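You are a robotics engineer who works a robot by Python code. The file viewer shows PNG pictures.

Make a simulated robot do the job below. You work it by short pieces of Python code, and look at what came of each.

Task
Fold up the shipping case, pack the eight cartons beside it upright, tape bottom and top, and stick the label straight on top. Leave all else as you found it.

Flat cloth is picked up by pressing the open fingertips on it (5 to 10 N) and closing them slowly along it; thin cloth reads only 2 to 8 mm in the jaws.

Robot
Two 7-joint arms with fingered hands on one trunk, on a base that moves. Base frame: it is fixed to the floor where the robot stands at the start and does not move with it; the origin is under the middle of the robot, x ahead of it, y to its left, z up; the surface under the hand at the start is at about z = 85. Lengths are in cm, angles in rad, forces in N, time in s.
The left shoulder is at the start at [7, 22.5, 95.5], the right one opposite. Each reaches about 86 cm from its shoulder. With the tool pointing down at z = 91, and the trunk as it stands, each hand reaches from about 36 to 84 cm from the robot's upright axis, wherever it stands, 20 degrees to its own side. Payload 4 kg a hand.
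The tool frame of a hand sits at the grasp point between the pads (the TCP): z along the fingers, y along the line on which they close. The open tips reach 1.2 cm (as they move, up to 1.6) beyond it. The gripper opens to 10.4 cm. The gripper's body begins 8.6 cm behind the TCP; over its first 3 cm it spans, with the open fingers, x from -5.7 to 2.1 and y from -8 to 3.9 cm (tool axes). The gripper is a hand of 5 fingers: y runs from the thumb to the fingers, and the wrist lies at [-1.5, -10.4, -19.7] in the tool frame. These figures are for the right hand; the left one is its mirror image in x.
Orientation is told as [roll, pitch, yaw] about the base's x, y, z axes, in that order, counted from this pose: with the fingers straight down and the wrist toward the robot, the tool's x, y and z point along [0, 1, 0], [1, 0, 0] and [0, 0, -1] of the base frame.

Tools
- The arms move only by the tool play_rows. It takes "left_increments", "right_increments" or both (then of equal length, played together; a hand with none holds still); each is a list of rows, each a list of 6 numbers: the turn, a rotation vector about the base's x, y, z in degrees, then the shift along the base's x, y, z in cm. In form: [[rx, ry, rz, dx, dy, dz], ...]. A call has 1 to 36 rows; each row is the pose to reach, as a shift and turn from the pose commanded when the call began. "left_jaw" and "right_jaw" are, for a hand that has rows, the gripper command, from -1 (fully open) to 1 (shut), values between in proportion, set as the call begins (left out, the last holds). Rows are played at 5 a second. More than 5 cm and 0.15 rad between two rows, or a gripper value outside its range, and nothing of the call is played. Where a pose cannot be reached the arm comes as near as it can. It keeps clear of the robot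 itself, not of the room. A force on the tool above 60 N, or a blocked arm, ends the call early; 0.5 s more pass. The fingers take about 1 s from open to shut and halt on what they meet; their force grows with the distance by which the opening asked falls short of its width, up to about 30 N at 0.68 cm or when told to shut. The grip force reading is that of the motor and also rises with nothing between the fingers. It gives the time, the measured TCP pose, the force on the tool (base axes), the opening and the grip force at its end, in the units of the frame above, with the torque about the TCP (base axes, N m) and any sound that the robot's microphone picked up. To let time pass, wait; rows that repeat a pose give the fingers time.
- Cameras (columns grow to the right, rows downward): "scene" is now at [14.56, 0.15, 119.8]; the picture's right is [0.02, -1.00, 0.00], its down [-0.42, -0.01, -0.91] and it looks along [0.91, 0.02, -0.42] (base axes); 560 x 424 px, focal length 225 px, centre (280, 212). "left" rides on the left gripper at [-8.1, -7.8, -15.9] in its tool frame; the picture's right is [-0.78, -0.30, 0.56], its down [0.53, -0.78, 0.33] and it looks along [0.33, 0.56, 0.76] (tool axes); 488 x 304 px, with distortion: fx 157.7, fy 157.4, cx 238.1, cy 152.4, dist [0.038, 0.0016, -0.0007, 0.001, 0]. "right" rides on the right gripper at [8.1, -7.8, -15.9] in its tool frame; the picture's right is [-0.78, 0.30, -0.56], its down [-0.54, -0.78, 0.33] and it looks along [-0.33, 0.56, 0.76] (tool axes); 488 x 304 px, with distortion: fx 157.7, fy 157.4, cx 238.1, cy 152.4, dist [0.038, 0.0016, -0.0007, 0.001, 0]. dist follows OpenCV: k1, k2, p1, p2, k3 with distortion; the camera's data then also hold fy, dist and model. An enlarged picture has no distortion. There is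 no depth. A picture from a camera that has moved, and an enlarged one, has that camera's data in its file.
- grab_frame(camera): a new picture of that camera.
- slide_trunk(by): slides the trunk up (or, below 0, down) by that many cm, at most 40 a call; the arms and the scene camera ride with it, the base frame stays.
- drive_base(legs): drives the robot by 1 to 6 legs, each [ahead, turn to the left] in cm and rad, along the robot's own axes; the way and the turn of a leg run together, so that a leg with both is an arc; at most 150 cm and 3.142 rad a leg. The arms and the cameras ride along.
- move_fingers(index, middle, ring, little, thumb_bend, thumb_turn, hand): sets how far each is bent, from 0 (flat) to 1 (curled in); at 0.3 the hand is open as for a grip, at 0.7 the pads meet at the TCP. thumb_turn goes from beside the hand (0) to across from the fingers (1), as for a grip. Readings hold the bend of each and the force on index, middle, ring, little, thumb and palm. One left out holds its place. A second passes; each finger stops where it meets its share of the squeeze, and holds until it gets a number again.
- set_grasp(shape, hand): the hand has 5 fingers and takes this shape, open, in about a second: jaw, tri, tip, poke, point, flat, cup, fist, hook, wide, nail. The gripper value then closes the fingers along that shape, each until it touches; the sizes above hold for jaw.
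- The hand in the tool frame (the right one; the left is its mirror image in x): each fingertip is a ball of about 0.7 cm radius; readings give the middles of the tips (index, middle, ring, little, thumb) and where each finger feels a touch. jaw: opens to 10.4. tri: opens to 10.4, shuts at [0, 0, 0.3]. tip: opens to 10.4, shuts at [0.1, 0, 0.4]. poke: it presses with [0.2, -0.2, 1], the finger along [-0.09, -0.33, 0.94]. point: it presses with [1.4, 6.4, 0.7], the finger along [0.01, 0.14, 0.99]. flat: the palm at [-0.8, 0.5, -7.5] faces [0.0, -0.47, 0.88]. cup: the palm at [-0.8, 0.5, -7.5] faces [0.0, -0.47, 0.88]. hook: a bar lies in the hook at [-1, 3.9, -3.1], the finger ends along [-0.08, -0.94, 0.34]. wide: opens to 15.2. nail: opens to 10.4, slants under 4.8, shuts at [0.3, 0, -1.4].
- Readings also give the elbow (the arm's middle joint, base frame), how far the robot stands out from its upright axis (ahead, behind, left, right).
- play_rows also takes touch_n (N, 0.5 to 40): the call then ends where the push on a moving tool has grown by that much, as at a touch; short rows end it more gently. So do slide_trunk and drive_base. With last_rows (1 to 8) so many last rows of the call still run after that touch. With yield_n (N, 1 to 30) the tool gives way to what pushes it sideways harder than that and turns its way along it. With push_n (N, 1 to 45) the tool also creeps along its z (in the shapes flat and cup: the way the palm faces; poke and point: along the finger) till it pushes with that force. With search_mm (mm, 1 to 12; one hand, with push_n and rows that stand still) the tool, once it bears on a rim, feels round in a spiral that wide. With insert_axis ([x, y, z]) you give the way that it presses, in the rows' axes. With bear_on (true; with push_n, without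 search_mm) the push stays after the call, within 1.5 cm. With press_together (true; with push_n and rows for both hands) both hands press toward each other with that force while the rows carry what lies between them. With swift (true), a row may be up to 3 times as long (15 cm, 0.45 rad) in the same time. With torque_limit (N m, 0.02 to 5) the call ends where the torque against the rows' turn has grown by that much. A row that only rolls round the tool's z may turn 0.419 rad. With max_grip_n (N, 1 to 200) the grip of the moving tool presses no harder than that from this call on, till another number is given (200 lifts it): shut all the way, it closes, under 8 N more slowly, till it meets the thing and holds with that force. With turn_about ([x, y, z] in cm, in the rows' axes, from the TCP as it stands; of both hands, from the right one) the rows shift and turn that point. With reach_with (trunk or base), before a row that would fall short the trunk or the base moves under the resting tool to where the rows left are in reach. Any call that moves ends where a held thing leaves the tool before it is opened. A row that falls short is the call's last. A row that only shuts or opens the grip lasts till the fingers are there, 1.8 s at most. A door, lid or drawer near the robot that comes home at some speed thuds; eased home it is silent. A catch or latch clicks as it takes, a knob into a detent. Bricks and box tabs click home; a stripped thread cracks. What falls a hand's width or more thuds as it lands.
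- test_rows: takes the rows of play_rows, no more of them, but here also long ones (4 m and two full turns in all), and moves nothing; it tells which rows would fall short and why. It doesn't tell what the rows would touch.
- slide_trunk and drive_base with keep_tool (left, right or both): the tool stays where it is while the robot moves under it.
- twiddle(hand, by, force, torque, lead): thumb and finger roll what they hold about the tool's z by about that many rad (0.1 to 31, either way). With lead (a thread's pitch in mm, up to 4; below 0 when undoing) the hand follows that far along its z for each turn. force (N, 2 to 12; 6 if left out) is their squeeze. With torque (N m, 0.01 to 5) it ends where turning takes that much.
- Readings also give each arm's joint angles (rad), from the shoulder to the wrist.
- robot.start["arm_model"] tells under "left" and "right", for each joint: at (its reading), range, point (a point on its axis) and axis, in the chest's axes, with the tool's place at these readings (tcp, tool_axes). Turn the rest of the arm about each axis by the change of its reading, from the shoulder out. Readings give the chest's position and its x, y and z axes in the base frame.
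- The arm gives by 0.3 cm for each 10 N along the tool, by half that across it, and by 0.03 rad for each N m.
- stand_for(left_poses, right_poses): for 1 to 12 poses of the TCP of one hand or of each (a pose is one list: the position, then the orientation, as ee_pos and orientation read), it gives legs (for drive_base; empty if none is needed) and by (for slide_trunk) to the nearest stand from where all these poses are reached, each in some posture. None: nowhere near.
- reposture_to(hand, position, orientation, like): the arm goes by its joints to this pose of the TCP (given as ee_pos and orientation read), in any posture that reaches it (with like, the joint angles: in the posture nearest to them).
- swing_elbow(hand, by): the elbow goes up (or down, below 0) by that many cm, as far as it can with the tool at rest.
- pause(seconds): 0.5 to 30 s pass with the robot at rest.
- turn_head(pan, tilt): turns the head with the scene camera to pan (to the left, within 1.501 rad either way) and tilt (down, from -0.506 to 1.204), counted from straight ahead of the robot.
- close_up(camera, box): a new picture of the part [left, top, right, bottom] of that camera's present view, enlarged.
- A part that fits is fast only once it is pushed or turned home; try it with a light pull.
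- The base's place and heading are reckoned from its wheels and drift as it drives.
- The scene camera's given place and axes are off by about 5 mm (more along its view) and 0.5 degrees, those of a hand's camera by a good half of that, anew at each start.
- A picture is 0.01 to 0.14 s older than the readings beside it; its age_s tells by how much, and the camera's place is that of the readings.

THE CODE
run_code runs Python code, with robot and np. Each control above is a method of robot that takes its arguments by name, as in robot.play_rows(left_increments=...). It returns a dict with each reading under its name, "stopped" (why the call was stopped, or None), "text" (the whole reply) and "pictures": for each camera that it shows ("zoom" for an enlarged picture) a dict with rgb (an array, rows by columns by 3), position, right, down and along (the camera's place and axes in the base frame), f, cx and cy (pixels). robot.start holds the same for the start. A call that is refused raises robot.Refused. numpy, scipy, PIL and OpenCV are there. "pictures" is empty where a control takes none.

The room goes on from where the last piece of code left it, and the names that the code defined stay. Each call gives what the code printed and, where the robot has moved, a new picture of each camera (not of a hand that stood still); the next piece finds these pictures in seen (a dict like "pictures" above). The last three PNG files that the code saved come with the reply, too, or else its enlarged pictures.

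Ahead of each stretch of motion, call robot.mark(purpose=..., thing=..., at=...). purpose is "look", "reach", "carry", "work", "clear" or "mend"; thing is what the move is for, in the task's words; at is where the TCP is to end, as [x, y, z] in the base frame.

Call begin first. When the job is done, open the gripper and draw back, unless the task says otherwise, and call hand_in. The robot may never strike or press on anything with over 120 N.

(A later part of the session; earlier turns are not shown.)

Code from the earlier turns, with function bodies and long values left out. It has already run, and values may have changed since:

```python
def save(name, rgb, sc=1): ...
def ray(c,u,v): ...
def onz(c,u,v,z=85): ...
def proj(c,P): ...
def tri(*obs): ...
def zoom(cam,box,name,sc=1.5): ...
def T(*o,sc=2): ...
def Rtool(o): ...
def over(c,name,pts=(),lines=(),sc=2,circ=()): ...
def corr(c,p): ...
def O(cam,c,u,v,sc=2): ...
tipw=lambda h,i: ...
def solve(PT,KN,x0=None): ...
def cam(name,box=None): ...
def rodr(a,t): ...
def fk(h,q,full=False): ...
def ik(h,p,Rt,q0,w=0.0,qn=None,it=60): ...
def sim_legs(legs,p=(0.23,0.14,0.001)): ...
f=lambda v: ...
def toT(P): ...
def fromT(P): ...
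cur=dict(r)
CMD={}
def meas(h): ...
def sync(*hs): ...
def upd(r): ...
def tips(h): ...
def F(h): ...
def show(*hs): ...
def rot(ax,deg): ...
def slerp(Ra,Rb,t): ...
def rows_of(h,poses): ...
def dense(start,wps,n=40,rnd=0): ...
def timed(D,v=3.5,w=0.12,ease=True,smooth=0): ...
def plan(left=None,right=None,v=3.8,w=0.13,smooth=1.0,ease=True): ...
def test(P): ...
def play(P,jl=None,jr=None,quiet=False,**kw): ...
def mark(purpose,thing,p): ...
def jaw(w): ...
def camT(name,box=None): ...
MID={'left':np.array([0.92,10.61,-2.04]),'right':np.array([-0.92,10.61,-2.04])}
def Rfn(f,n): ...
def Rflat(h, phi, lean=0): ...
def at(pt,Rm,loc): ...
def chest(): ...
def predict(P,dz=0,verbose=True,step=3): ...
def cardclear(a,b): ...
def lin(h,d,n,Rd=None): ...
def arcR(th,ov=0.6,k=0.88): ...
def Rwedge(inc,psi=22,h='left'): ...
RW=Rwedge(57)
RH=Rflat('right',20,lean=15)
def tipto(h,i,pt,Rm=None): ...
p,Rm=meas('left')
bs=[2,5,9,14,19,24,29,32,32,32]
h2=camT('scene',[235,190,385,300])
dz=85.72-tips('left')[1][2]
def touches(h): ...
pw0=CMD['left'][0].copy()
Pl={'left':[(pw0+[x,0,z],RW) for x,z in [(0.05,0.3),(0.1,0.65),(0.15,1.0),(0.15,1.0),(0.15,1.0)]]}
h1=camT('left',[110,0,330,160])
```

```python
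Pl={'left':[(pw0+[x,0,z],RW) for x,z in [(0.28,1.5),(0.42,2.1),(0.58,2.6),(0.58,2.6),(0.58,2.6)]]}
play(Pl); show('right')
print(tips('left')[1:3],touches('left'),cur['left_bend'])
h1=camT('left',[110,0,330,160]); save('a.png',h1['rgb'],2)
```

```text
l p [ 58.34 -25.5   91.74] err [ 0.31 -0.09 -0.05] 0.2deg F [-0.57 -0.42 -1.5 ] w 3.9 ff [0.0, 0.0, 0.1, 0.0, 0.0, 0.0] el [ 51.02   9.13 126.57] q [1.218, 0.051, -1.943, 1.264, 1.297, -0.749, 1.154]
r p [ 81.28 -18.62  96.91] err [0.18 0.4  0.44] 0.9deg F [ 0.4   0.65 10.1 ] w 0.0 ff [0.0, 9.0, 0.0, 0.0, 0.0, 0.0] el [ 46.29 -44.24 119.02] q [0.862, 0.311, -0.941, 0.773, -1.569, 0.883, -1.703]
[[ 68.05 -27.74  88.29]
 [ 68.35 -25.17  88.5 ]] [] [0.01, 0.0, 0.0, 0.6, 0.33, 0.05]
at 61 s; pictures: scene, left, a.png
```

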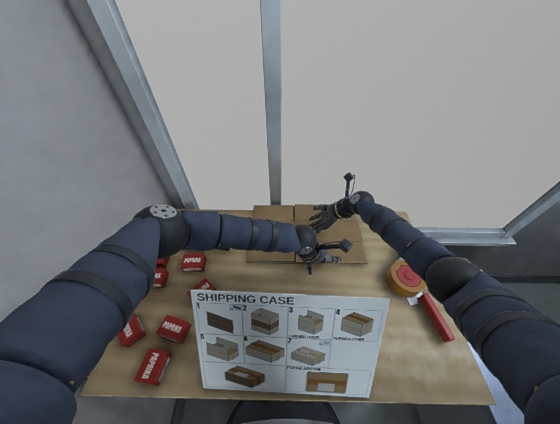

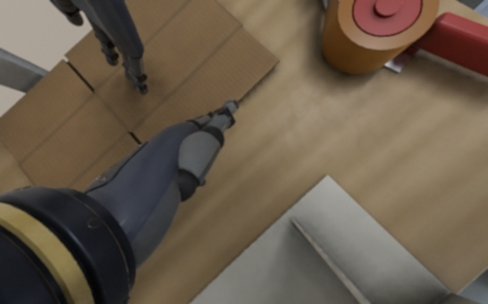

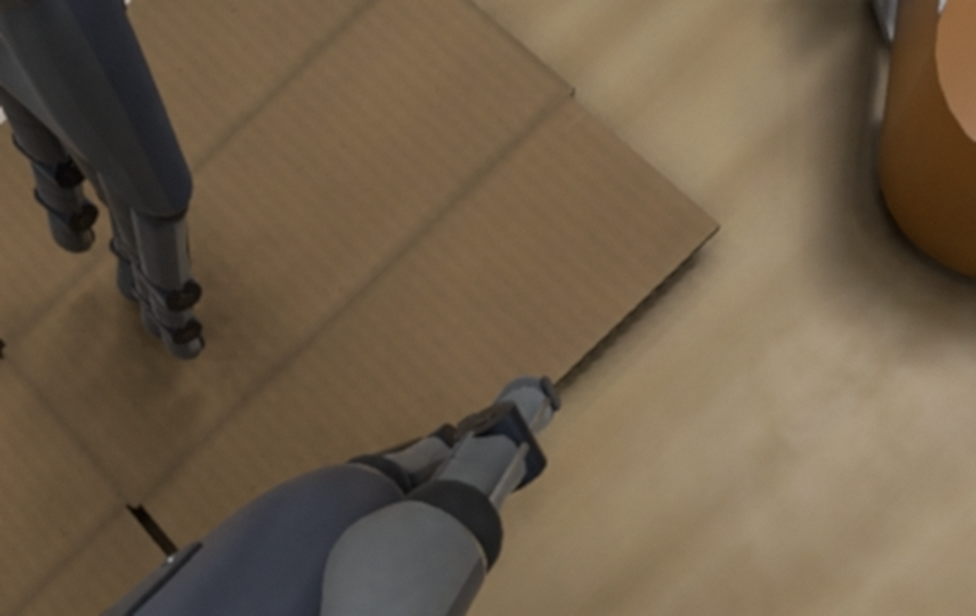

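```python
h2=camT('scene',[235,190,385,300]); save('b.png',h2['rgb'],2)
print(onz(h1,719/2,228/2,86.15),onz(h1,573/2,93/2,86.15),onz(h1,560/2,381/2,86.25),onz(h1,131/2,506/2,86.35))
sync('left')
R82=Rwedge(82);R50=Rwedge(50)
Pl=plan(left=[tipto('left',1,[65.3,-27,88.5],Rwedge(72)),tipto('left',1,[66.0,-27,85.9],R82)],v=2.5,smooth=0.3)
print(test(Pl));_=predict(Pl)
P2={'left':Pl['left']+[tipto('left',1,[67.2,-27,85.9],Rwedge(a)) for a in (74,66,58,50)]}
print(test(P2));o=predict(P2,step=1)
for Rm in (R82,R50): 
    p=tipto('left',1,[66.5,-27,85.7],Rm)[0]; print(np.array(cur['left_fingertips'])@Rm.T+p, 'cam',Rm@[-8.1,-7.8,-15.9]+p)
```

```text
[ 68.2  -42.55  86.15] [ 77.3  -42.78  86.15] [ 68.11 -33.32  86.25] [ 77.39 -16.38  86.35]
every row is in reach
l 2 e0.0 el [ 50.86   8.77 126.09] wr [ 64.14 -16.42 113.66] card 7.7 [ 1.19  0.05 -1.83  1.12  1.68 -0.94  0.84]
l 4 e0.0 el [ 49.7    4.55 124.14] wr [ 68.7  -16.41 111.28] card 6.2 [ 1.12 -0.08 -1.75  0.75  1.86 -1.12  0.57]
every row is in reach
l 0 e0.0 el [ 51.11   9.15 126.71] wr [ 60.67 -16.99 112.92] card 6.6 [ 1.22  0.06 -1.92  1.25  1.39 -0.78  1.08]
l 1 e0.0 el [ 51.06   9.22 126.59] wr [ 62.26 -16.67 113.59] card 7.4 [ 1.21  0.06 -1.87  1.2   1.55 -0.85  0.95]
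l 2 e0.0 el [ 50.86   8.77 126.09] wr [ 64.14 -16.42 113.66] card 7.7 [ 1.19  0.05 -1.83  1.12  1.68 -0.94  0.84]
l 3 e0.0 el [ 50.17   6.25 124.72] wr [ 67.29 -16.4  112.11] card 6.8 [ 1.14 -0.03 -1.77  0.89  1.81 -1.06  0.66]
l 4 e0.0 el [ 49.7    4.55 124.14] wr [ 68.7  -16.41 111.28] card 6.2 [ 1.12 -0.08 -1.75  0.75  1.86 -1.12  0.57]
l 5 e0.0 el [ 50.18   6.56 124.69] wr [ 66.35 -16.4  111.42] card 6.6 [ 1.14 -0.02 -1.81  0.92  1.75 -0.97  0.69]
l 6 e0.0 el [ 50.62   8.23 125.52] wr [ 62.81 -16.41 111.04] card 6.3 [ 1.18  0.03 -1.91  1.11  1.58 -0.81  0.88]
l 7 e0.0 el [ 51.01   8.72 126.44] wr [ 59.35 -16.41 110.18] card 5.0 [ 1.21  0.04 -2.02  1.24  1.34 -0.67  1.14]
l 8 e0.0 el [ 51.07   8.6  126.6 ] wr [ 56.05 -16.41 108.86] card 2.8 [ 1.22  0.04 -2.11  1.33  1.01 -0.62  1.46]
[[ 66.22 -28.44  87.54]
 [ 66.5  -27.    85.7 ]
 [ 66.86 -24.43  85.76]
 [ 61.63 -20.69  90.12]
 [ 66.05 -29.62  92.83]] cam [ 67.13 -26.85 110.55]
[[ 65.28 -28.44  87.11]
 [ 66.5  -27.    85.7 ]
 [ 66.78 -24.43  85.94]
 [ 60.03 -20.69  86.87]
 [ 62.34 -29.62  91.51]] cam [ 53.87 -26.85 107.11]
at 61 s; pictures: scene, b.png
```

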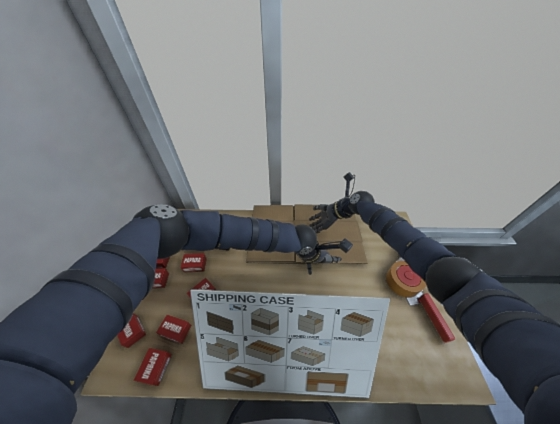

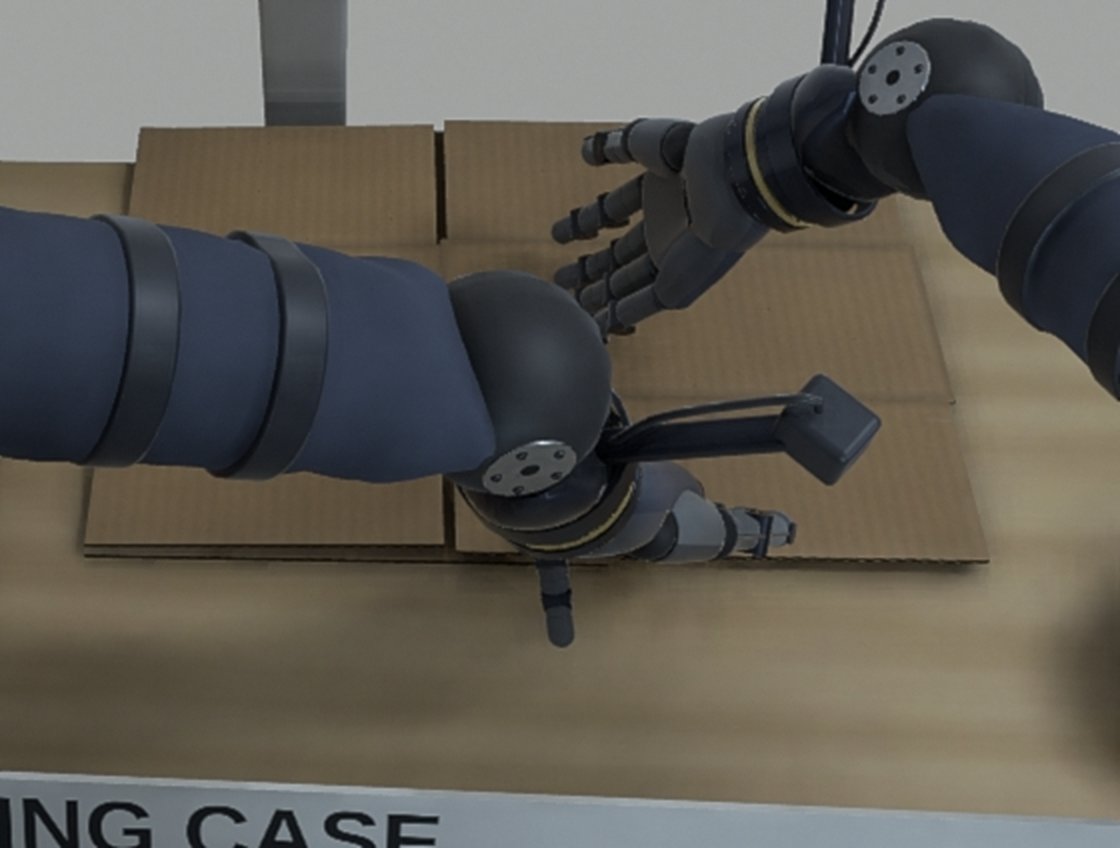

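```python
Pl=plan(left=[tipto('left',1,[66.2,-27,88.3],Rwedge(72)),tipto('left',1,[66.7,-27,85.9],R82)],v=2.5,smooth=0.3)
n=len(Pl['left']); Pl['right']=lin('right',[-0.2,0.1,-0.3],n)
mark('mend','shipping case',Pl['left'][-1][0]); play(Pl); sync('left')
dz=85.72-tips('left')[1:3,2].min(); dx=67.75-tips('left')[1:3,0].max()
Pl={'left':lin('left',[dx,0,dz],4)}; Pl['left']+=[Pl['left'][-1]]*2
play(Pl); show('right')
print(tips('left')[1:3],touches('left'),cur['left_bend'],tips('right'),touches('right'))
h1=camT('left',[110,0,330,160]); save('a.png',h1['rgb'],2)
```

```text
l p [ 59.56 -24.7   93.14] err [0.2  0.02 0.03] 0.2deg F [-1.13  1.19  0.3 ] w 3.91 ff [0.1, 0.0, 0.8, 0.0, 0.0, 0.1] el [ 49.41   3.96 123.64] q [1.101, -0.11, -1.698, 0.674, 1.836, -1.159, 0.527]
r p [ 81.1  -18.87  96.65] err [0.2  0.04 0.48] 1.5deg F [ 0.25 -2.36 12.5 ] w 0.0 ff [0.0, 12.3, 0.1, 0.0, 0.0, 0.0] el [ 46.24 -44.48 118.79] q [0.859, 0.318, -0.953, 0.789, -1.587, 0.871, -1.682]
l p [ 59.89 -24.8   93.09] err [-0.18 -0.1   0.15] 0.2deg F [-3.64  1.37  1.4 ] w 3.91 ff [0.1, 0.5, 3.4, 0.0, 0.0, 0.0] el [ 49.22   2.94 123.7 ] q [1.096, -0.133, -1.691, 0.621, 1.841, -1.173, 0.499]
r p [ 81.11 -18.74  96.74] err [0.21 0.17 0.57] 1.5deg F [ 2.38 -0.97 11.8 ] w 0.0 ff [0.0, 11.5, 0.1, 0.0, 0.0, 0.0] el [ 46.46 -44.54 118.66] q [0.859, 0.314, -0.948, 0.784, -1.581, 0.871, -1.693]
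[[ 67.2  -27.08  85.85]
 [ 67.21 -24.58  86.09]] [None, array([ 67.93, -26.79,  86.12]), array([ 68.02, -24.36,  86.31]), None, None] [0.01, 0.0, 0.03, 0.6, 0.33, 0.05] [[ 85.47 -23.49  89.06]
 [ 83.65 -23.44  87.24]
 [ 81.38 -23.4   87.27]
 [ 78.39 -23.77  88.81]
 [ 86.44 -24.56  94.16]] [None, array([ 83.63, -23.4 ,  86.4 ]), None, None, None]
at 65 s; pictures: scene, left, a.png
```

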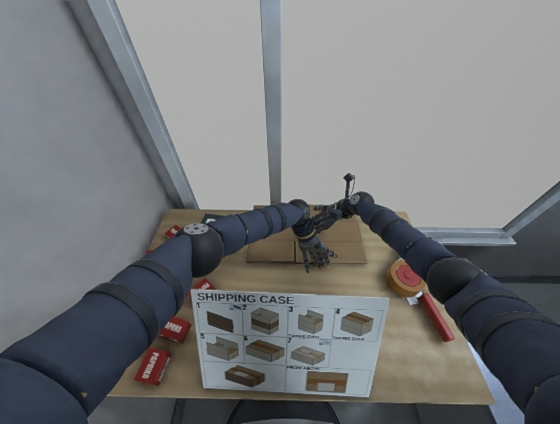

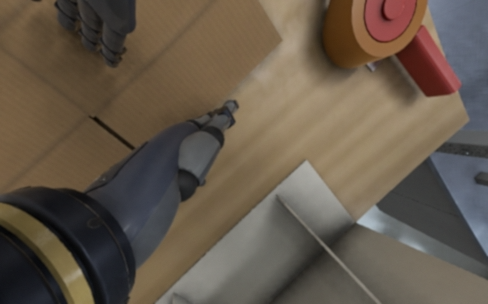

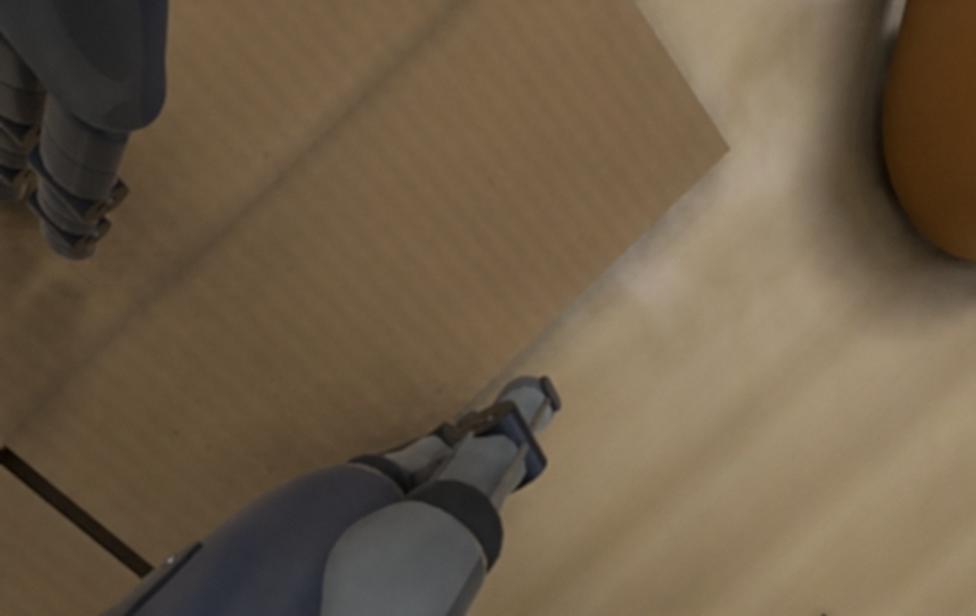

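```python
loc=(np.array(MID['left'])+np.array([3.22,9.71,-2.41]))/2
c0=CMD['left'][0]+CMD['left'][1]@loc; print(c0)
seq=[(82,0.1,-0.25),(77,0.15,-0.27),(71,0.25,-0.27),(65,0.35,-0.27),(59,0.45,-0.25),(54,0.55,-0.22),(50,0.62,-0.2),(50,0.62,-0.2),(50,0.62,-0.2)]
Pl={'left':[at(c0+[x,0,z],Rwedge(a),loc) for a,x,z in seq]}
mark('work','shipping case',Pl['left'][-1][0]); play(Pl); show('right')
print(tips('left')[1:3],touches('left'),cur['left_bend'])
h1=camT('left',[110,0,330,160]); save('a.png',h1['rgb'],2)
```

```text
[ 67.87 -25.77  85.83]
l p [ 57.84 -24.78  87.69] err [-0.26 -0.06  0.18] 0.4deg F [-5.06  0.67  3.7 ] w 3.91 ff [0.0, 2.6, 5.7, 0.1, 0.1, 0.0] el [ 49.4    9.89 122.62] q [1.084, 0.082, -1.902, 1.286, 0.941, -0.731, 1.29]
r p [ 81.07 -18.7   96.71] err [0.18 0.22 0.54] 1.5deg F [2.79 0.38 9.2 ] w 0.0 ff [0.1, 9.8, 0.2, 0.0, 0.0, 0.0] el [ 46.55 -44.51 118.83] q [0.857, 0.314, -0.946, 0.78, -1.578, 0.873, -1.7]
[[ 67.91 -27.    85.53]
 [ 67.66 -24.56  85.54]] [None, array([ 67.86, -27.05,  85.09]), array([ 68.11, -24.48,  85.22]), None, None] [0.01, 0.01, 0.04, 0.6, 0.33, 0.05]
at 68 s; pictures: scene, left, a.png
```

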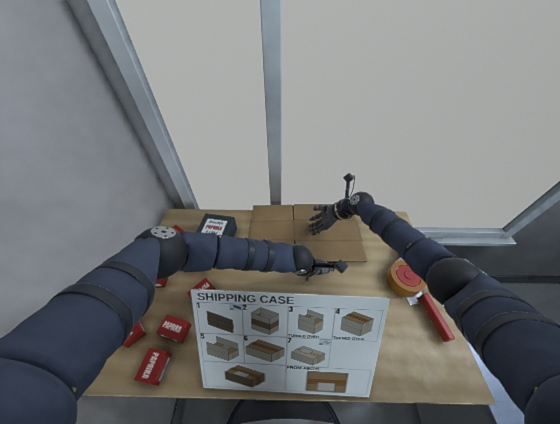

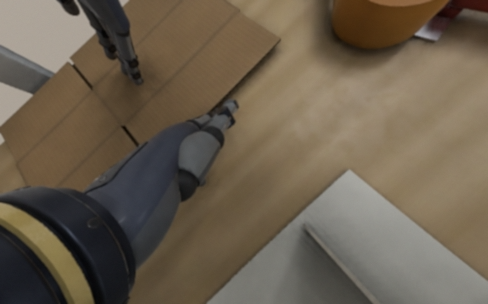

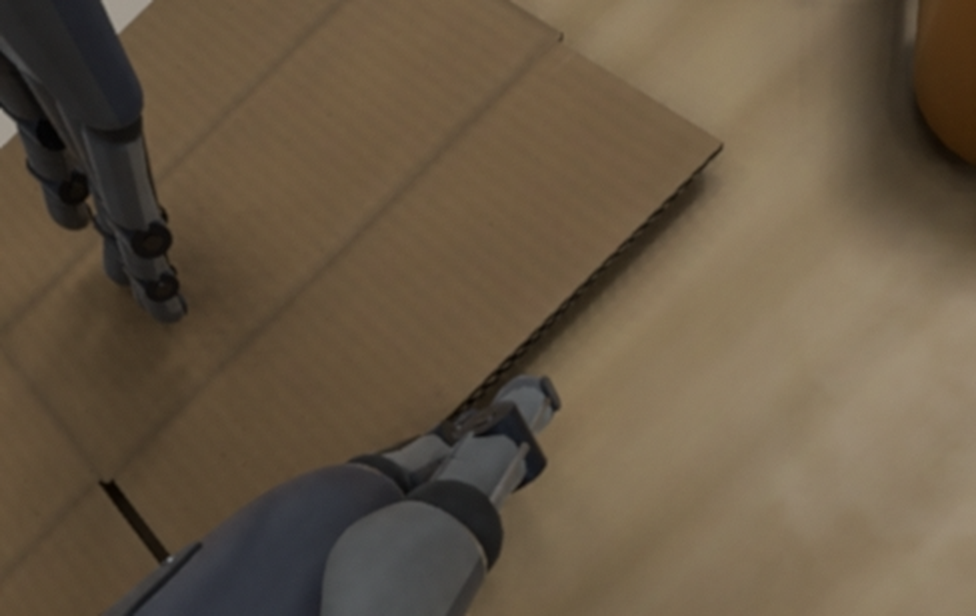

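```python
pw0=CMD['left'][0].copy()
Pl={'left':[(pw0+[x,0,z],R50) for x,z in [(0.03,0.3),(0.1,0.6),(0.25,0.85),(0.45,0.95),(0.45,0.95),(0.45,0.95)]]}
play(Pl); show('right')
print(tips('left')[1:3],touches('left'),cur['left_bend'])
h1=camT('left',[150,40,300,140]); save('a.png',h1['rgb'],2)
```

```text
l p [ 58.06 -24.78  88.26] err [-0.49 -0.05 -0.2 ] 0.9deg F [-5.04 -0.54 -2.  ] w 3.92 ff [0.1, 1.4, 3.8, 0.0, 0.1, 0.0] el [ 49.3    9.94 123.08] q [1.096, 0.084, -1.892, 1.283, 0.995, -0.744, 1.25]
r p [ 81.08 -18.73  96.76] err [0.18 0.19 0.59] 1.2deg F [ 0.33 -1.16 11.6 ] w 0.0 ff [0.0, 12.3, 0.0, 0.0, 0.0, 0.1] el [ 46.3  -44.56 118.81] q [0.859, 0.316, -0.949, 0.785, -1.581, 0.874, -1.686]
[[ 67.89 -26.96  85.75]
 [ 67.68 -24.66  85.85]] [None, array([ 68.5 , -26.81,  86.18]), array([ 68.37, -24.49,  85.32]), None, None] [0.0, 0.02, 0.04, 0.6, 0.33, 0.05]
at 69 s; pictures: scene, left, a.png
```

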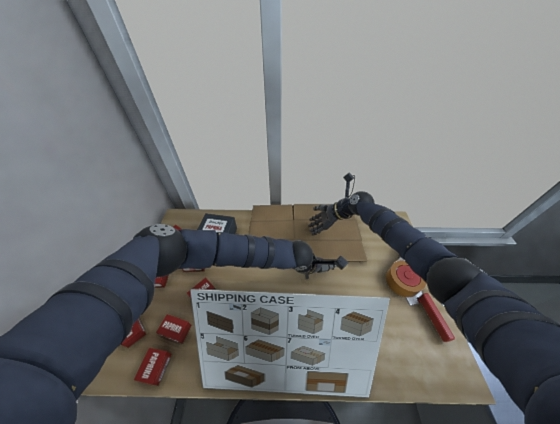

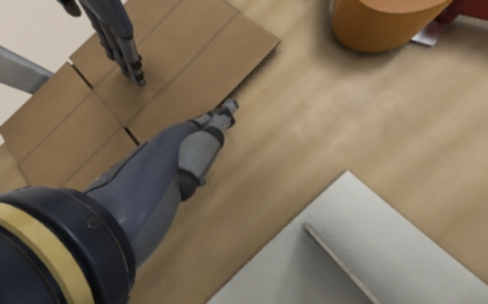

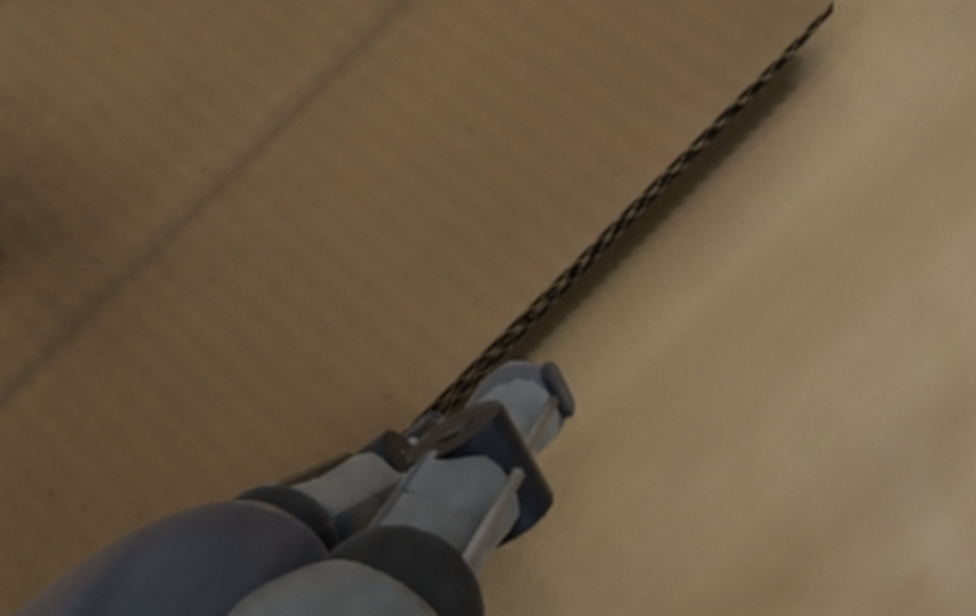

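```python
Pl={'left':[(pw0+[x,-0.1,z],R50) for x,z in [(0.45,1.25),(0.5,1.55),(0.55,1.7),(0.55,1.7),(0.55,1.7)]]}
play(Pl); show('right')
print(tips('left')[1:3],touches('left'),cur['left_bend'])
h1=camT('left',[150,40,300,140]); save('a.png',h1['rgb'],2)
```

```text
l p [ 58.15 -24.76  88.99] err [-0.5   0.06 -0.22] 0.7deg F [-3.41 -0.49 -3.4 ] w 3.92 ff [0.1, 2.0, 2.5, 0.1, 0.1, 0.0] el [ 49.53  10.14 123.47] q [1.108, 0.087, -1.885, 1.297, 0.998, -0.757, 1.251]
r p [ 81.11 -18.55  96.87] err [0.21 0.36 0.7 ] 1.2deg F [ 0.6   0.62 11.  ] w 0.0 ff [0.0, 12.3, 0.1, 0.0, 0.0, 0.1] el [ 46.3  -44.56 118.81] q [0.859, 0.314, -0.948, 0.785, -1.58, 0.874, -1.689]
[[ 67.84 -26.96  86.51]
 [ 67.88 -24.53  86.63]] [None, array([ 68.35, -26.78,  87.04]), array([ 68.39, -24.27,  87.03]), None, None] [0.0, 0.02, 0.03, 0.6, 0.33, 0.05]
at 71 s; pictures: scene, left, a.png
```

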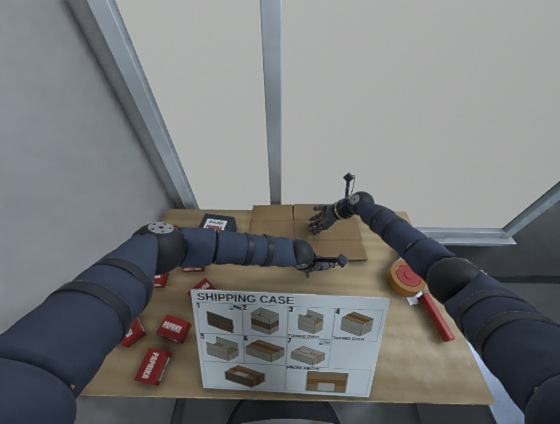

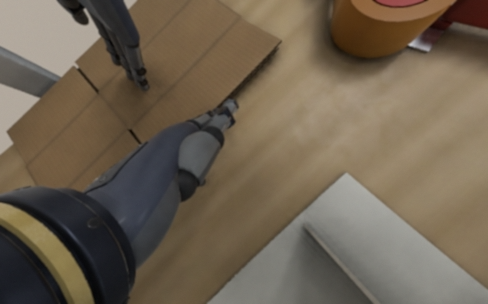

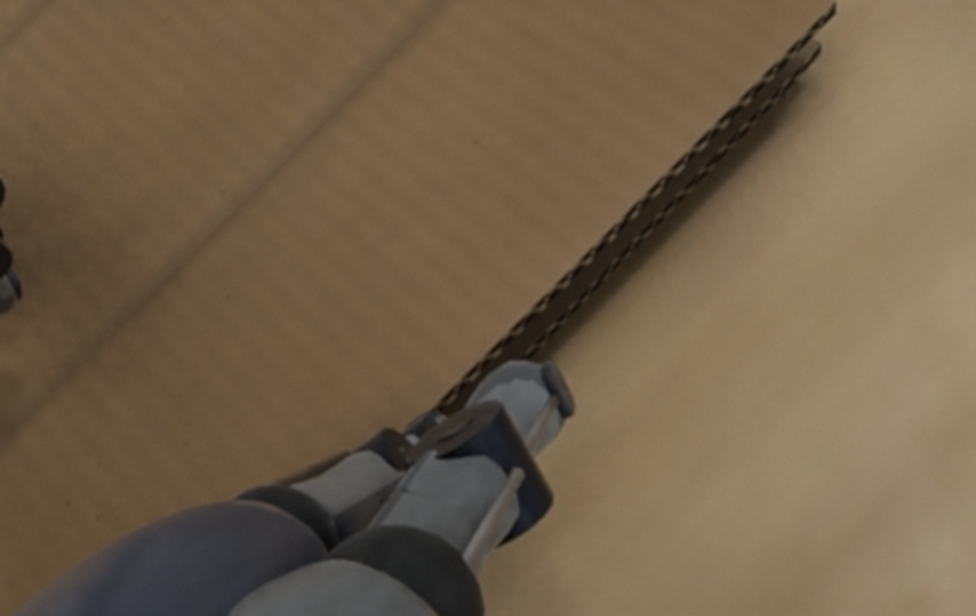

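```python
Pl={'left':[(pw0+[x,-0.1,z],R50) for x,z in [(0.75,2.1),(0.95,2.55),(1.2,3.0),(1.2,3.0),(1.2,3.0)]]}
play(Pl); show('right')
print(tips('left')[1:3],touches('left'),cur['left_bend'])
h1=camT('left',[110,0,330,160]); save('a.png',h1['rgb'],2)
```

```text
l p [ 58.55 -24.83  90.24] err [-0.75 -0.01 -0.27] 1.1deg F [-5.58  0.55 -3.3 ] w 3.92 ff [0.0, 2.9, 3.6, 0.0, 0.1, 0.1] el [ 50.09  10.38 124.21] q [1.129, 0.094, -1.869, 1.312, 1.028, -0.777, 1.234]
r p [ 81.15 -18.58  96.88] err [0.26 0.34 0.71] 1.4deg F [ 2.23  0.67 11.3 ] w 0.0 ff [0.0, 11.7, 0.1, 0.0, 0.0, 0.0] el [ 46.3  -44.56 118.81] q [0.859, 0.314, -0.946, 0.784, -1.578, 0.871, -1.695]
[[ 68.22 -27.03  87.69]
 [ 68.1  -24.66  87.76]] [None, array([ 68.77, -26.92,  88.16]), array([ 68.7 , -24.45,  88.15]), None, None] [0.0, 0.03, 0.04, 0.6, 0.33, 0.05]
at 72 s; pictures: scene, left, a.png
```

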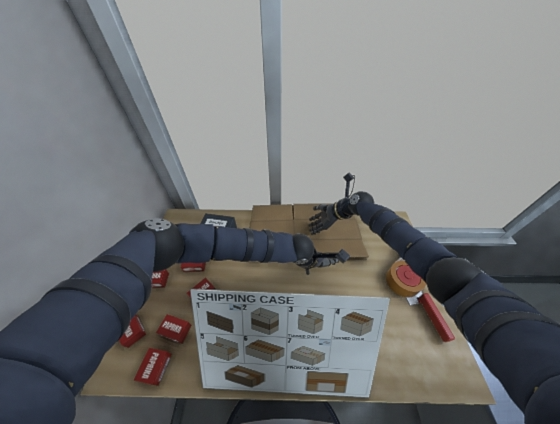

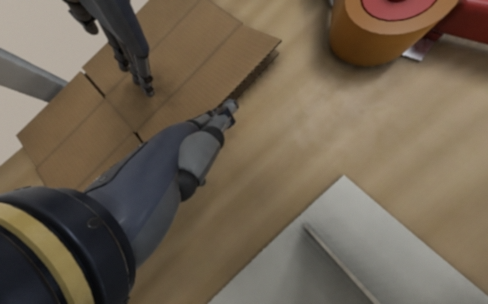

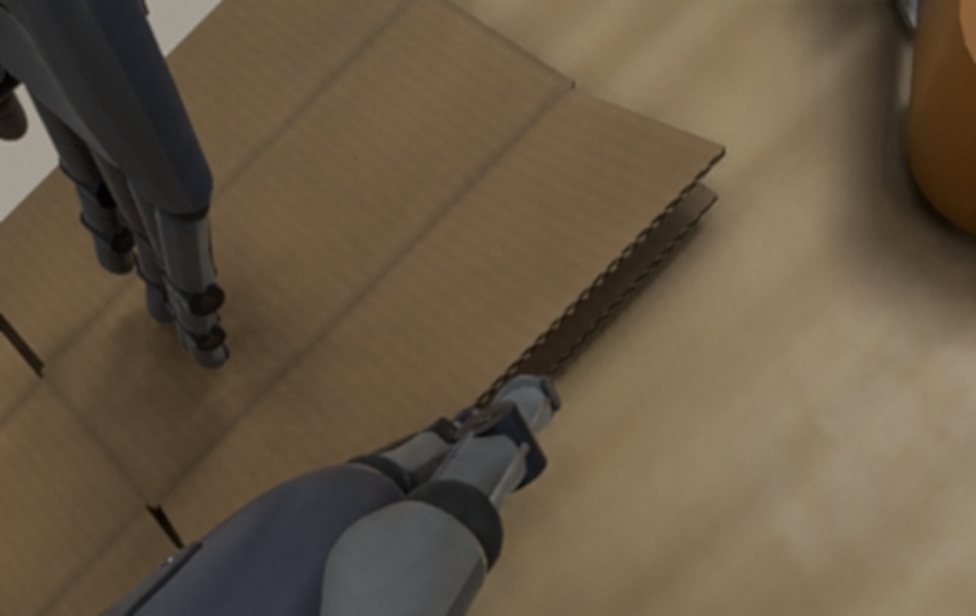

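```python
def tipc(b):
    # tip centre under the flap at angle b, plus the hand's give
    br=np.radians(b); e=np.array([77.45-9.05*np.cos(br),86.05+9.05*np.sin(br)])
    deep=np.interp(b,[14,30,50,70],[0,0.3,1.0,1.2])
    off=np.array([np.interp(b,[14,50,70],[-0.55,-0.55,-0.7]),np.interp(b,[14,50,70],[-0.42,-0.45,-0.3])])
    dirn=np.radians(max(50,b))
    return e+off+deep*np.array([np.cos(dirn),-np.sin(dirn)])
c1=CMD['left'][0]+R50@loc; t1=tipc(13.5); print(c1,t1)
give=np.array([c1[0],c1[2]])-t1
bs=[17,22,27,33,39,45,51,57,62,66,68,68]
Pl={'left':[]}
for b in bs:
    t=tipc(b)+give*np.interp(b,[14,45,70],[1,0.9,0.8])
    Pl['left'].append(at([t[0],c1[1],t[1]],R50,loc))
Pl['right']=lin('right',[0,0,-0.15],2); Pl['right']+=[Pl['right'][-1]]*(len(bs)-2)
mark('work','shipping case',Pl['left'][-1][0]); play(Pl)
print(tips('left')[1:3],touches('left'),cur['left_bend'])
h1=camT('left',[110,0,330,160]); save('a.png',h1['rgb'],2)
h2=camT('scene',[235,190,385,300]); save('b.png',h2['rgb'],2)
```

```text
[ 69.69 -25.87  88.63] [68.1  87.74]
l p [ 64.32 -24.82  95.63] err [-0.4  0.   0. ] 0.6deg F [-4.74  0.12 -0.1 ] w 3.92 ff [0.1, 1.6, 3.0, 0.0, 0.1, 0.0] el [ 51.25   9.95 126.95] q [1.222, 0.077, -1.792, 1.216, 1.215, -0.829, 1.049]
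r p [ 81.27 -18.76  96.94] err [0.37 0.16 0.92] 2.0deg F [ 4.21 -0.95 11.6 ] w 0.0 ff [0.0, 11.7, 0.0, 0.0, 0.0, 0.0] el [ 46.24 -44.29 118.83] q [0.857, 0.312, -0.944, 0.777, -1.576, 0.866, -1.712]
[[ 74.01 -26.99  93.16]
 [ 73.95 -24.64  93.37]] [None, array([ 74.64, -26.62,  93.59]), array([ 74.55, -24.11,  93.6 ]), None, None] [0.0, 0.02, 0.03, 0.6, 0.33, 0.05]
at 75 s; pictures: scene, left, a.png, b.png
```

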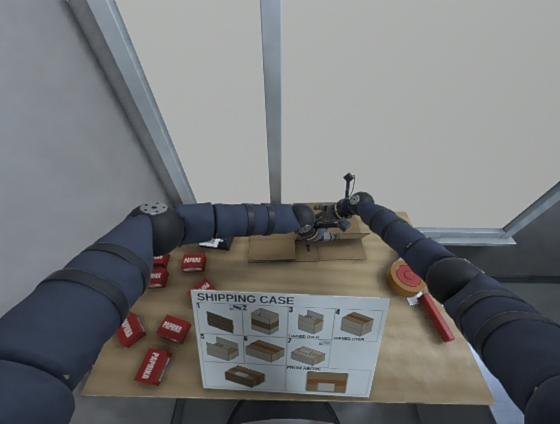

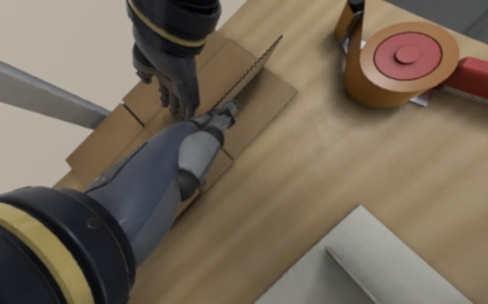

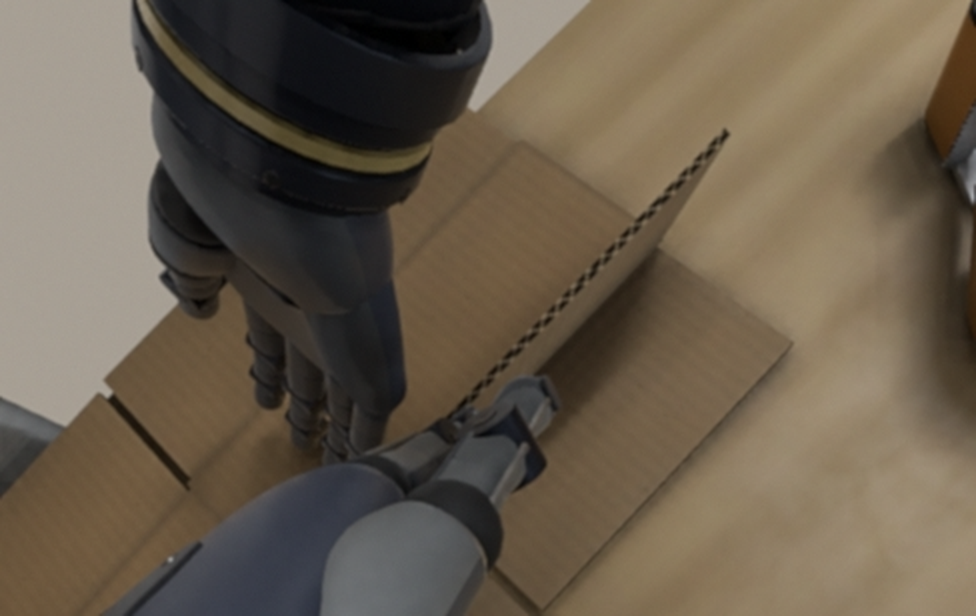

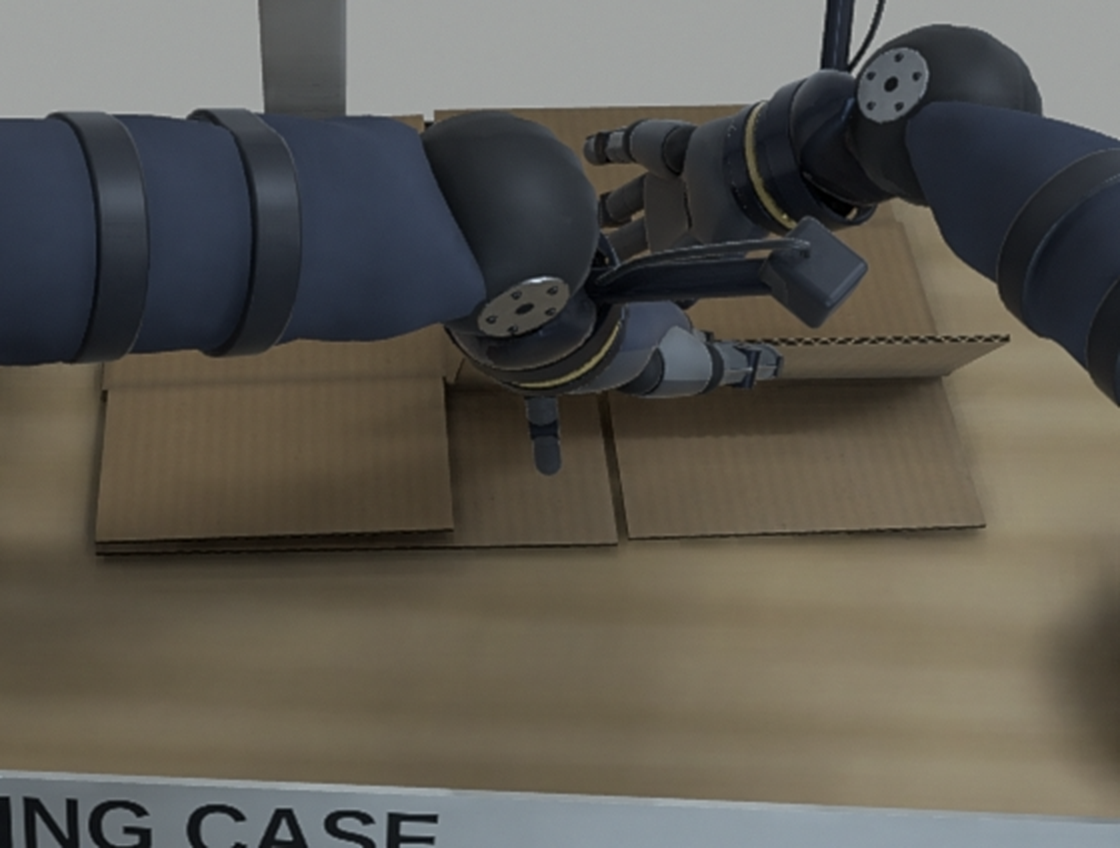

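```python
print('flap tip R',T((h1,727,131),(h2,1009,338)))
print('crease R',T((h1,659,247),(h2,943,377)))
print('short bottom flap corner',T((h1,792,343),(h2,985,526)))
print('slot',onz(h2,617/2,544/2,85.3),onz(h2,603/2,397/2,85.3),'near L',onz(h2,96/2,553/2,85.3),'top short corner',onz(h2,453/2,528/2,86.3),onz(h2,445/2,378/2,86.3),onz(h2,102/2,392/2,85.5))
print('far',onz(h1,105/2,380/2,86.3),onz(h1,523/2,142/2,86.2))
```

```text
flap tip R (array([ 75.15, -42.77,  94.58]), [0.06, 0.06])
crease R (array([ 78.97, -42.82,  85.7 ]), [0.01, 0.01])
short bottom flap corner (array([ 70.31, -43.14,  85.56]), [0.03, 0.03])
slot [ 68.97 -25.05  85.3 ] [ 77.55 -25.01  85.3 ] near L [67.81  0.38 85.3 ] top short corner [ 69.07 -17.    86.3 ] [ 77.85 -16.73  86.3 ] [77.06  1.19 85.5 ]
far [ 97.45 -16.24  86.3 ] [ 89.15 -42.51  86.2 ]
at 75 s; pictures: none, as the robot has not moved
```

```python
RP=rot('z',2.9)@Rwedge(50,psi=12)
sync('left')
Pl=plan(left=[at([71.3,-24.5,91.5],slerp(R50,RP,.6),MID['left']),at([71.8,-23.2,88.6],RP,MID['left'])],v=2.2,smooth=0.4)
_=predict(Pl)
mark('reach','shipping case',Pl['left'][-1][0]); play(Pl)
upd(robot.move_fingers(index=0.55,hand='left')); sync('left')
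print(tips('left'))
Pl=plan(left=[tipto('left',1,[72.7,-23.0,86.5],RP)],v=1.5); play(Pl,quiet=True)
play({'left':lin('left',[0,0,-1.6],8)},touch_n=6)
print(tips('left'),touches('left'))
h1=camT('left',[110,0,330,160]); save('a.png',h1['rgb'],2)
h2=camT('scene',[235,190,385,300]); save('b.png',h2['rgb'],2)
```

```text
l 2 e0.0 el [ 50.95  10.47 126.62] wr [ 59.05 -16.99 114.56] card 6.3 [ 1.21  0.09 -1.86  1.35  1.03 -0.91  1.36]
l 4 e0.0 el [ 50.51   9.15 125.48] wr [ 59.01 -17.68 112.32] card 5.2 [ 1.17  0.05 -1.89  1.27  1.   -0.93  1.4 ]
l p [ 61.49 -22.75  90.81] err [0.33 0.14 0.14] 0.7deg F [-1.28 -0.41 -0.4 ] w 3.92 ff [0.1, 0.8, 0.0, 0.1, 0.0, 0.1] el [ 50.63   9.38 125.64] q [1.171, 0.059, -1.885, 1.278, 0.981, -0.932, 1.405]
[[ 65.53 -24.12  88.7 ]
 [ 71.51 -23.    88.45]
 [ 71.29 -20.64  88.96]
 [ 64.35 -18.08  90.4 ]
 [ 68.09 -27.07  93.85]]
STOP stopped in row 8 (left hand): the force on the tool changed by as much as was asked; the commanded pose now lies on the row's line, as far along as the tool got
l p [ 62.63 -22.85  88.07] err [0. 0. 0.] 0.0deg F [-2.16  0.43  3.6 ] w 5.38 ff [0.1, 4.9, 0.0, 0.1, 0.0, 0.1] el [ 50.15   7.89 124.09] q [1.129, 0.017, -1.904, 1.152, 0.983, -0.864, 1.363]
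[[ 64.98 -23.77  86.9 ]
 [ 72.89 -23.1   85.87]
 [ 72.46 -20.7   86.29]
 [ 65.49 -18.17  87.64]
 [ 69.23 -27.13  91.17]] [None, array([ 72.85, -22.99,  85.37]), None, None, None]
at 81 s; pictures: scene, left, a.png, b.png
```

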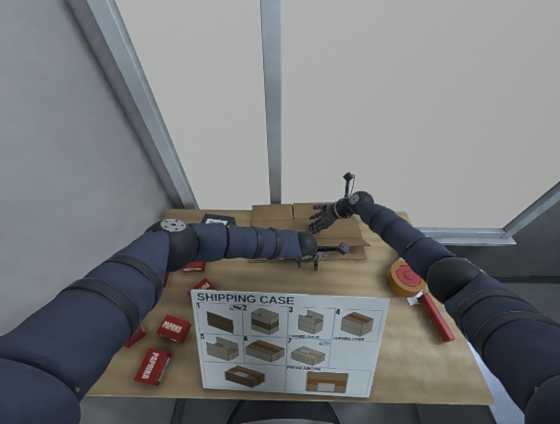

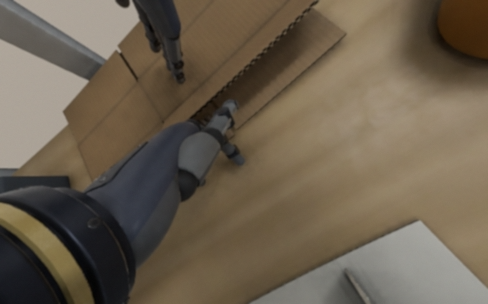

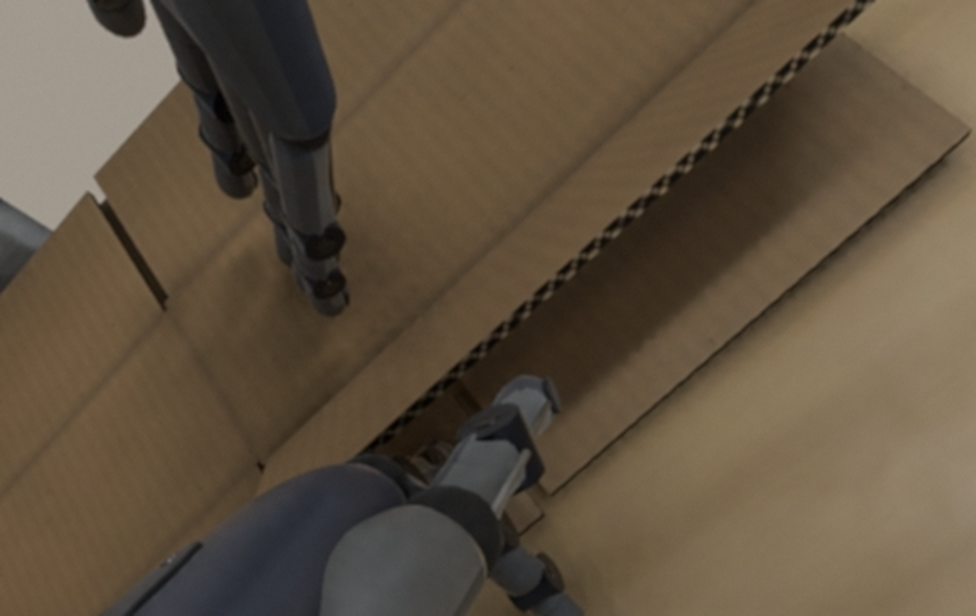

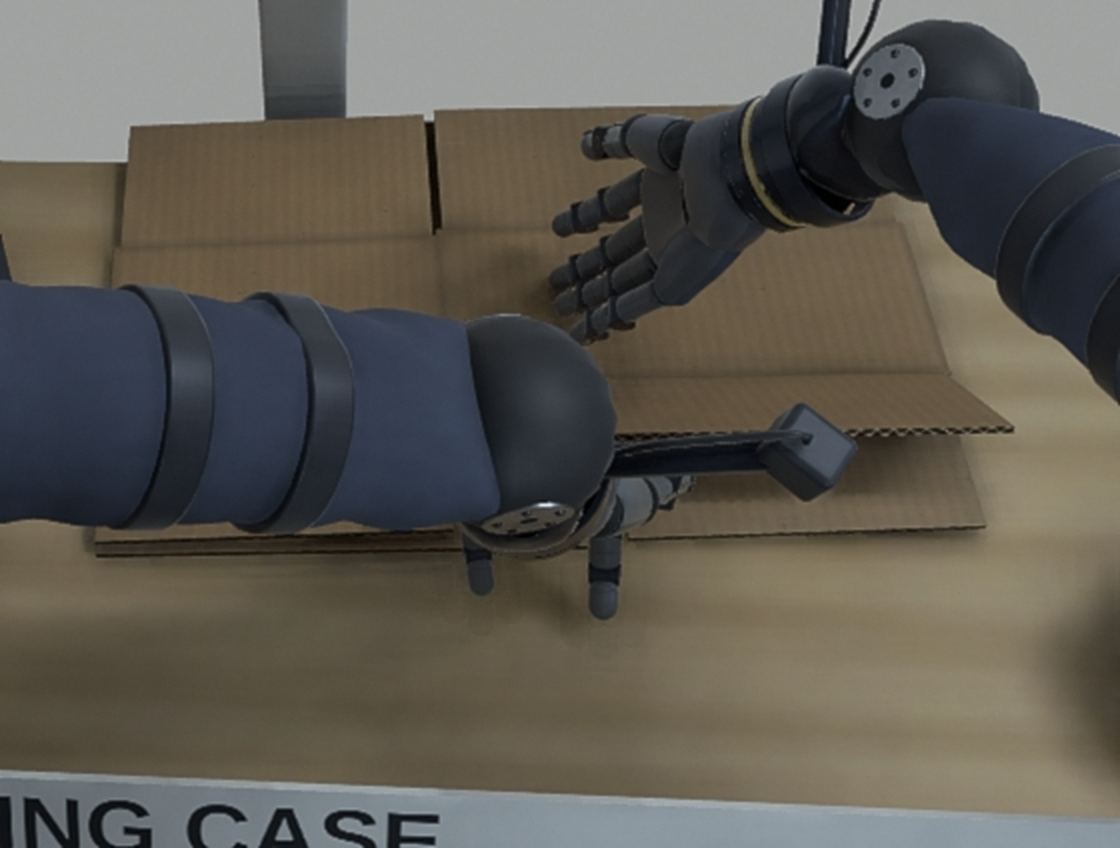

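```python
def onplane(c,u,v,n,d):
    o,r_=ray(c,u,v); n=np.array(n,float); return o+r_*(d-n@o)/(n@r_)
h3=camT('left',[200,0,400,130]); save('a.png',h3['rgb'],2)
for Y in (-42.8,-43.0,-43.2): print(onplane(h2,1013/2,430/2,[0,1,0],Y))
print(onz(h2,948/2,374/2,86.0))
```

```text
[ 71.58 -42.8   92.15]
[ 71.87 -43.    91.7 ]
[ 72.16 -43.2   91.26]
[ 78.97 -42.98  86.  ]
at 81 s; pictures: a.png
```

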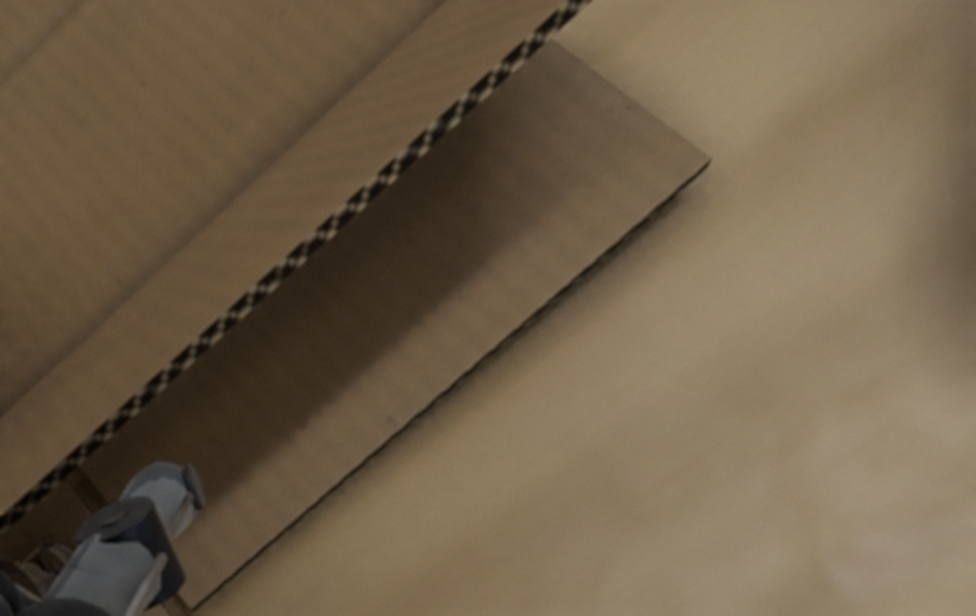

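```python
RE=rot('z',2.9)@Rflat('right',20,lean=24)
sync('right'); CMD['right']=(CMD['right'][0]+[0,0,-0.8],RH)
Pl=plan(right=[at([83.6,-24.5,90],RH,MID['right']),at([83.3,-42,90],RE,MID['right']),at([83.0,-44.5,88.5],RE,MID['right']),at([83.0,-44.5,86.2],RE,MID['right'])],v=3,smooth=0.6)
n=len(Pl['right']); Pl['left']=lin('left',[0,0,-0.7],3); Pl['left']+=[Pl['left'][-1]]*(n-3)
print(test(Pl))
mark('reach','shipping case',Pl['right'][-1][0]); play(Pl)
print(tips('right'),tips('left')[1:3],touches('left'))
h2=camT('scene',[255,190,405,300]); save('b.png',h2['rgb'],2)
```

```text
right hand would fall short: row 8, 9, 10, 11 (row 8: the arm is stretched; short by 0.6 cm and 0.0 rad; the last pose is in reach with the trunk moved by -10.0 cm; with reach_with the robot looks for a place from which the rows are in reach)
r p [ 80.57 -37.04 100.64] err [0.29 4.82 4.35] 2.4deg F [-0.61 -0.01 -0.3 ] w 0.0 ff [0.0, 0.0, 0.0, 0.0, 0.0, 0.0] el [ 48.9  -46.92 124.63] q [1.038, 0.38, -0.717, 0.162, -1.344, 1.328, -2.37]
l p [ 62.79 -22.92  87.55] err [ 0.15 -0.07  0.18] 0.8deg F [-4.34  2.08 11.3 ] w 5.38 ff [0.0, 12.0, 0.1, 0.0, 0.1, 0.0] el [ 49.85   7.75 124.11] q [1.117, 0.012, -1.908, 1.14, 0.958, -0.85, 1.377]
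  >> right hand out of reach, approached as far as the arm can: row 8 (row 8: the arm is stretched; short by 0.8 cm and 0.0 rad)
[[ 85.31 -40.32  92.43]
 [ 83.51 -39.92  90.6 ]
 [ 81.13 -40.4   90.74]
 [ 78.27 -41.23  92.2 ]
 [ 86.41 -41.95  97.35]] [[ 73.3  -23.12  85.53]
 [ 72.74 -20.74  85.83]] [None, array([ 73.33, -23.03,  85.15]), None, None, None]
at 84 s; pictures: scene, right, left, b.png
```

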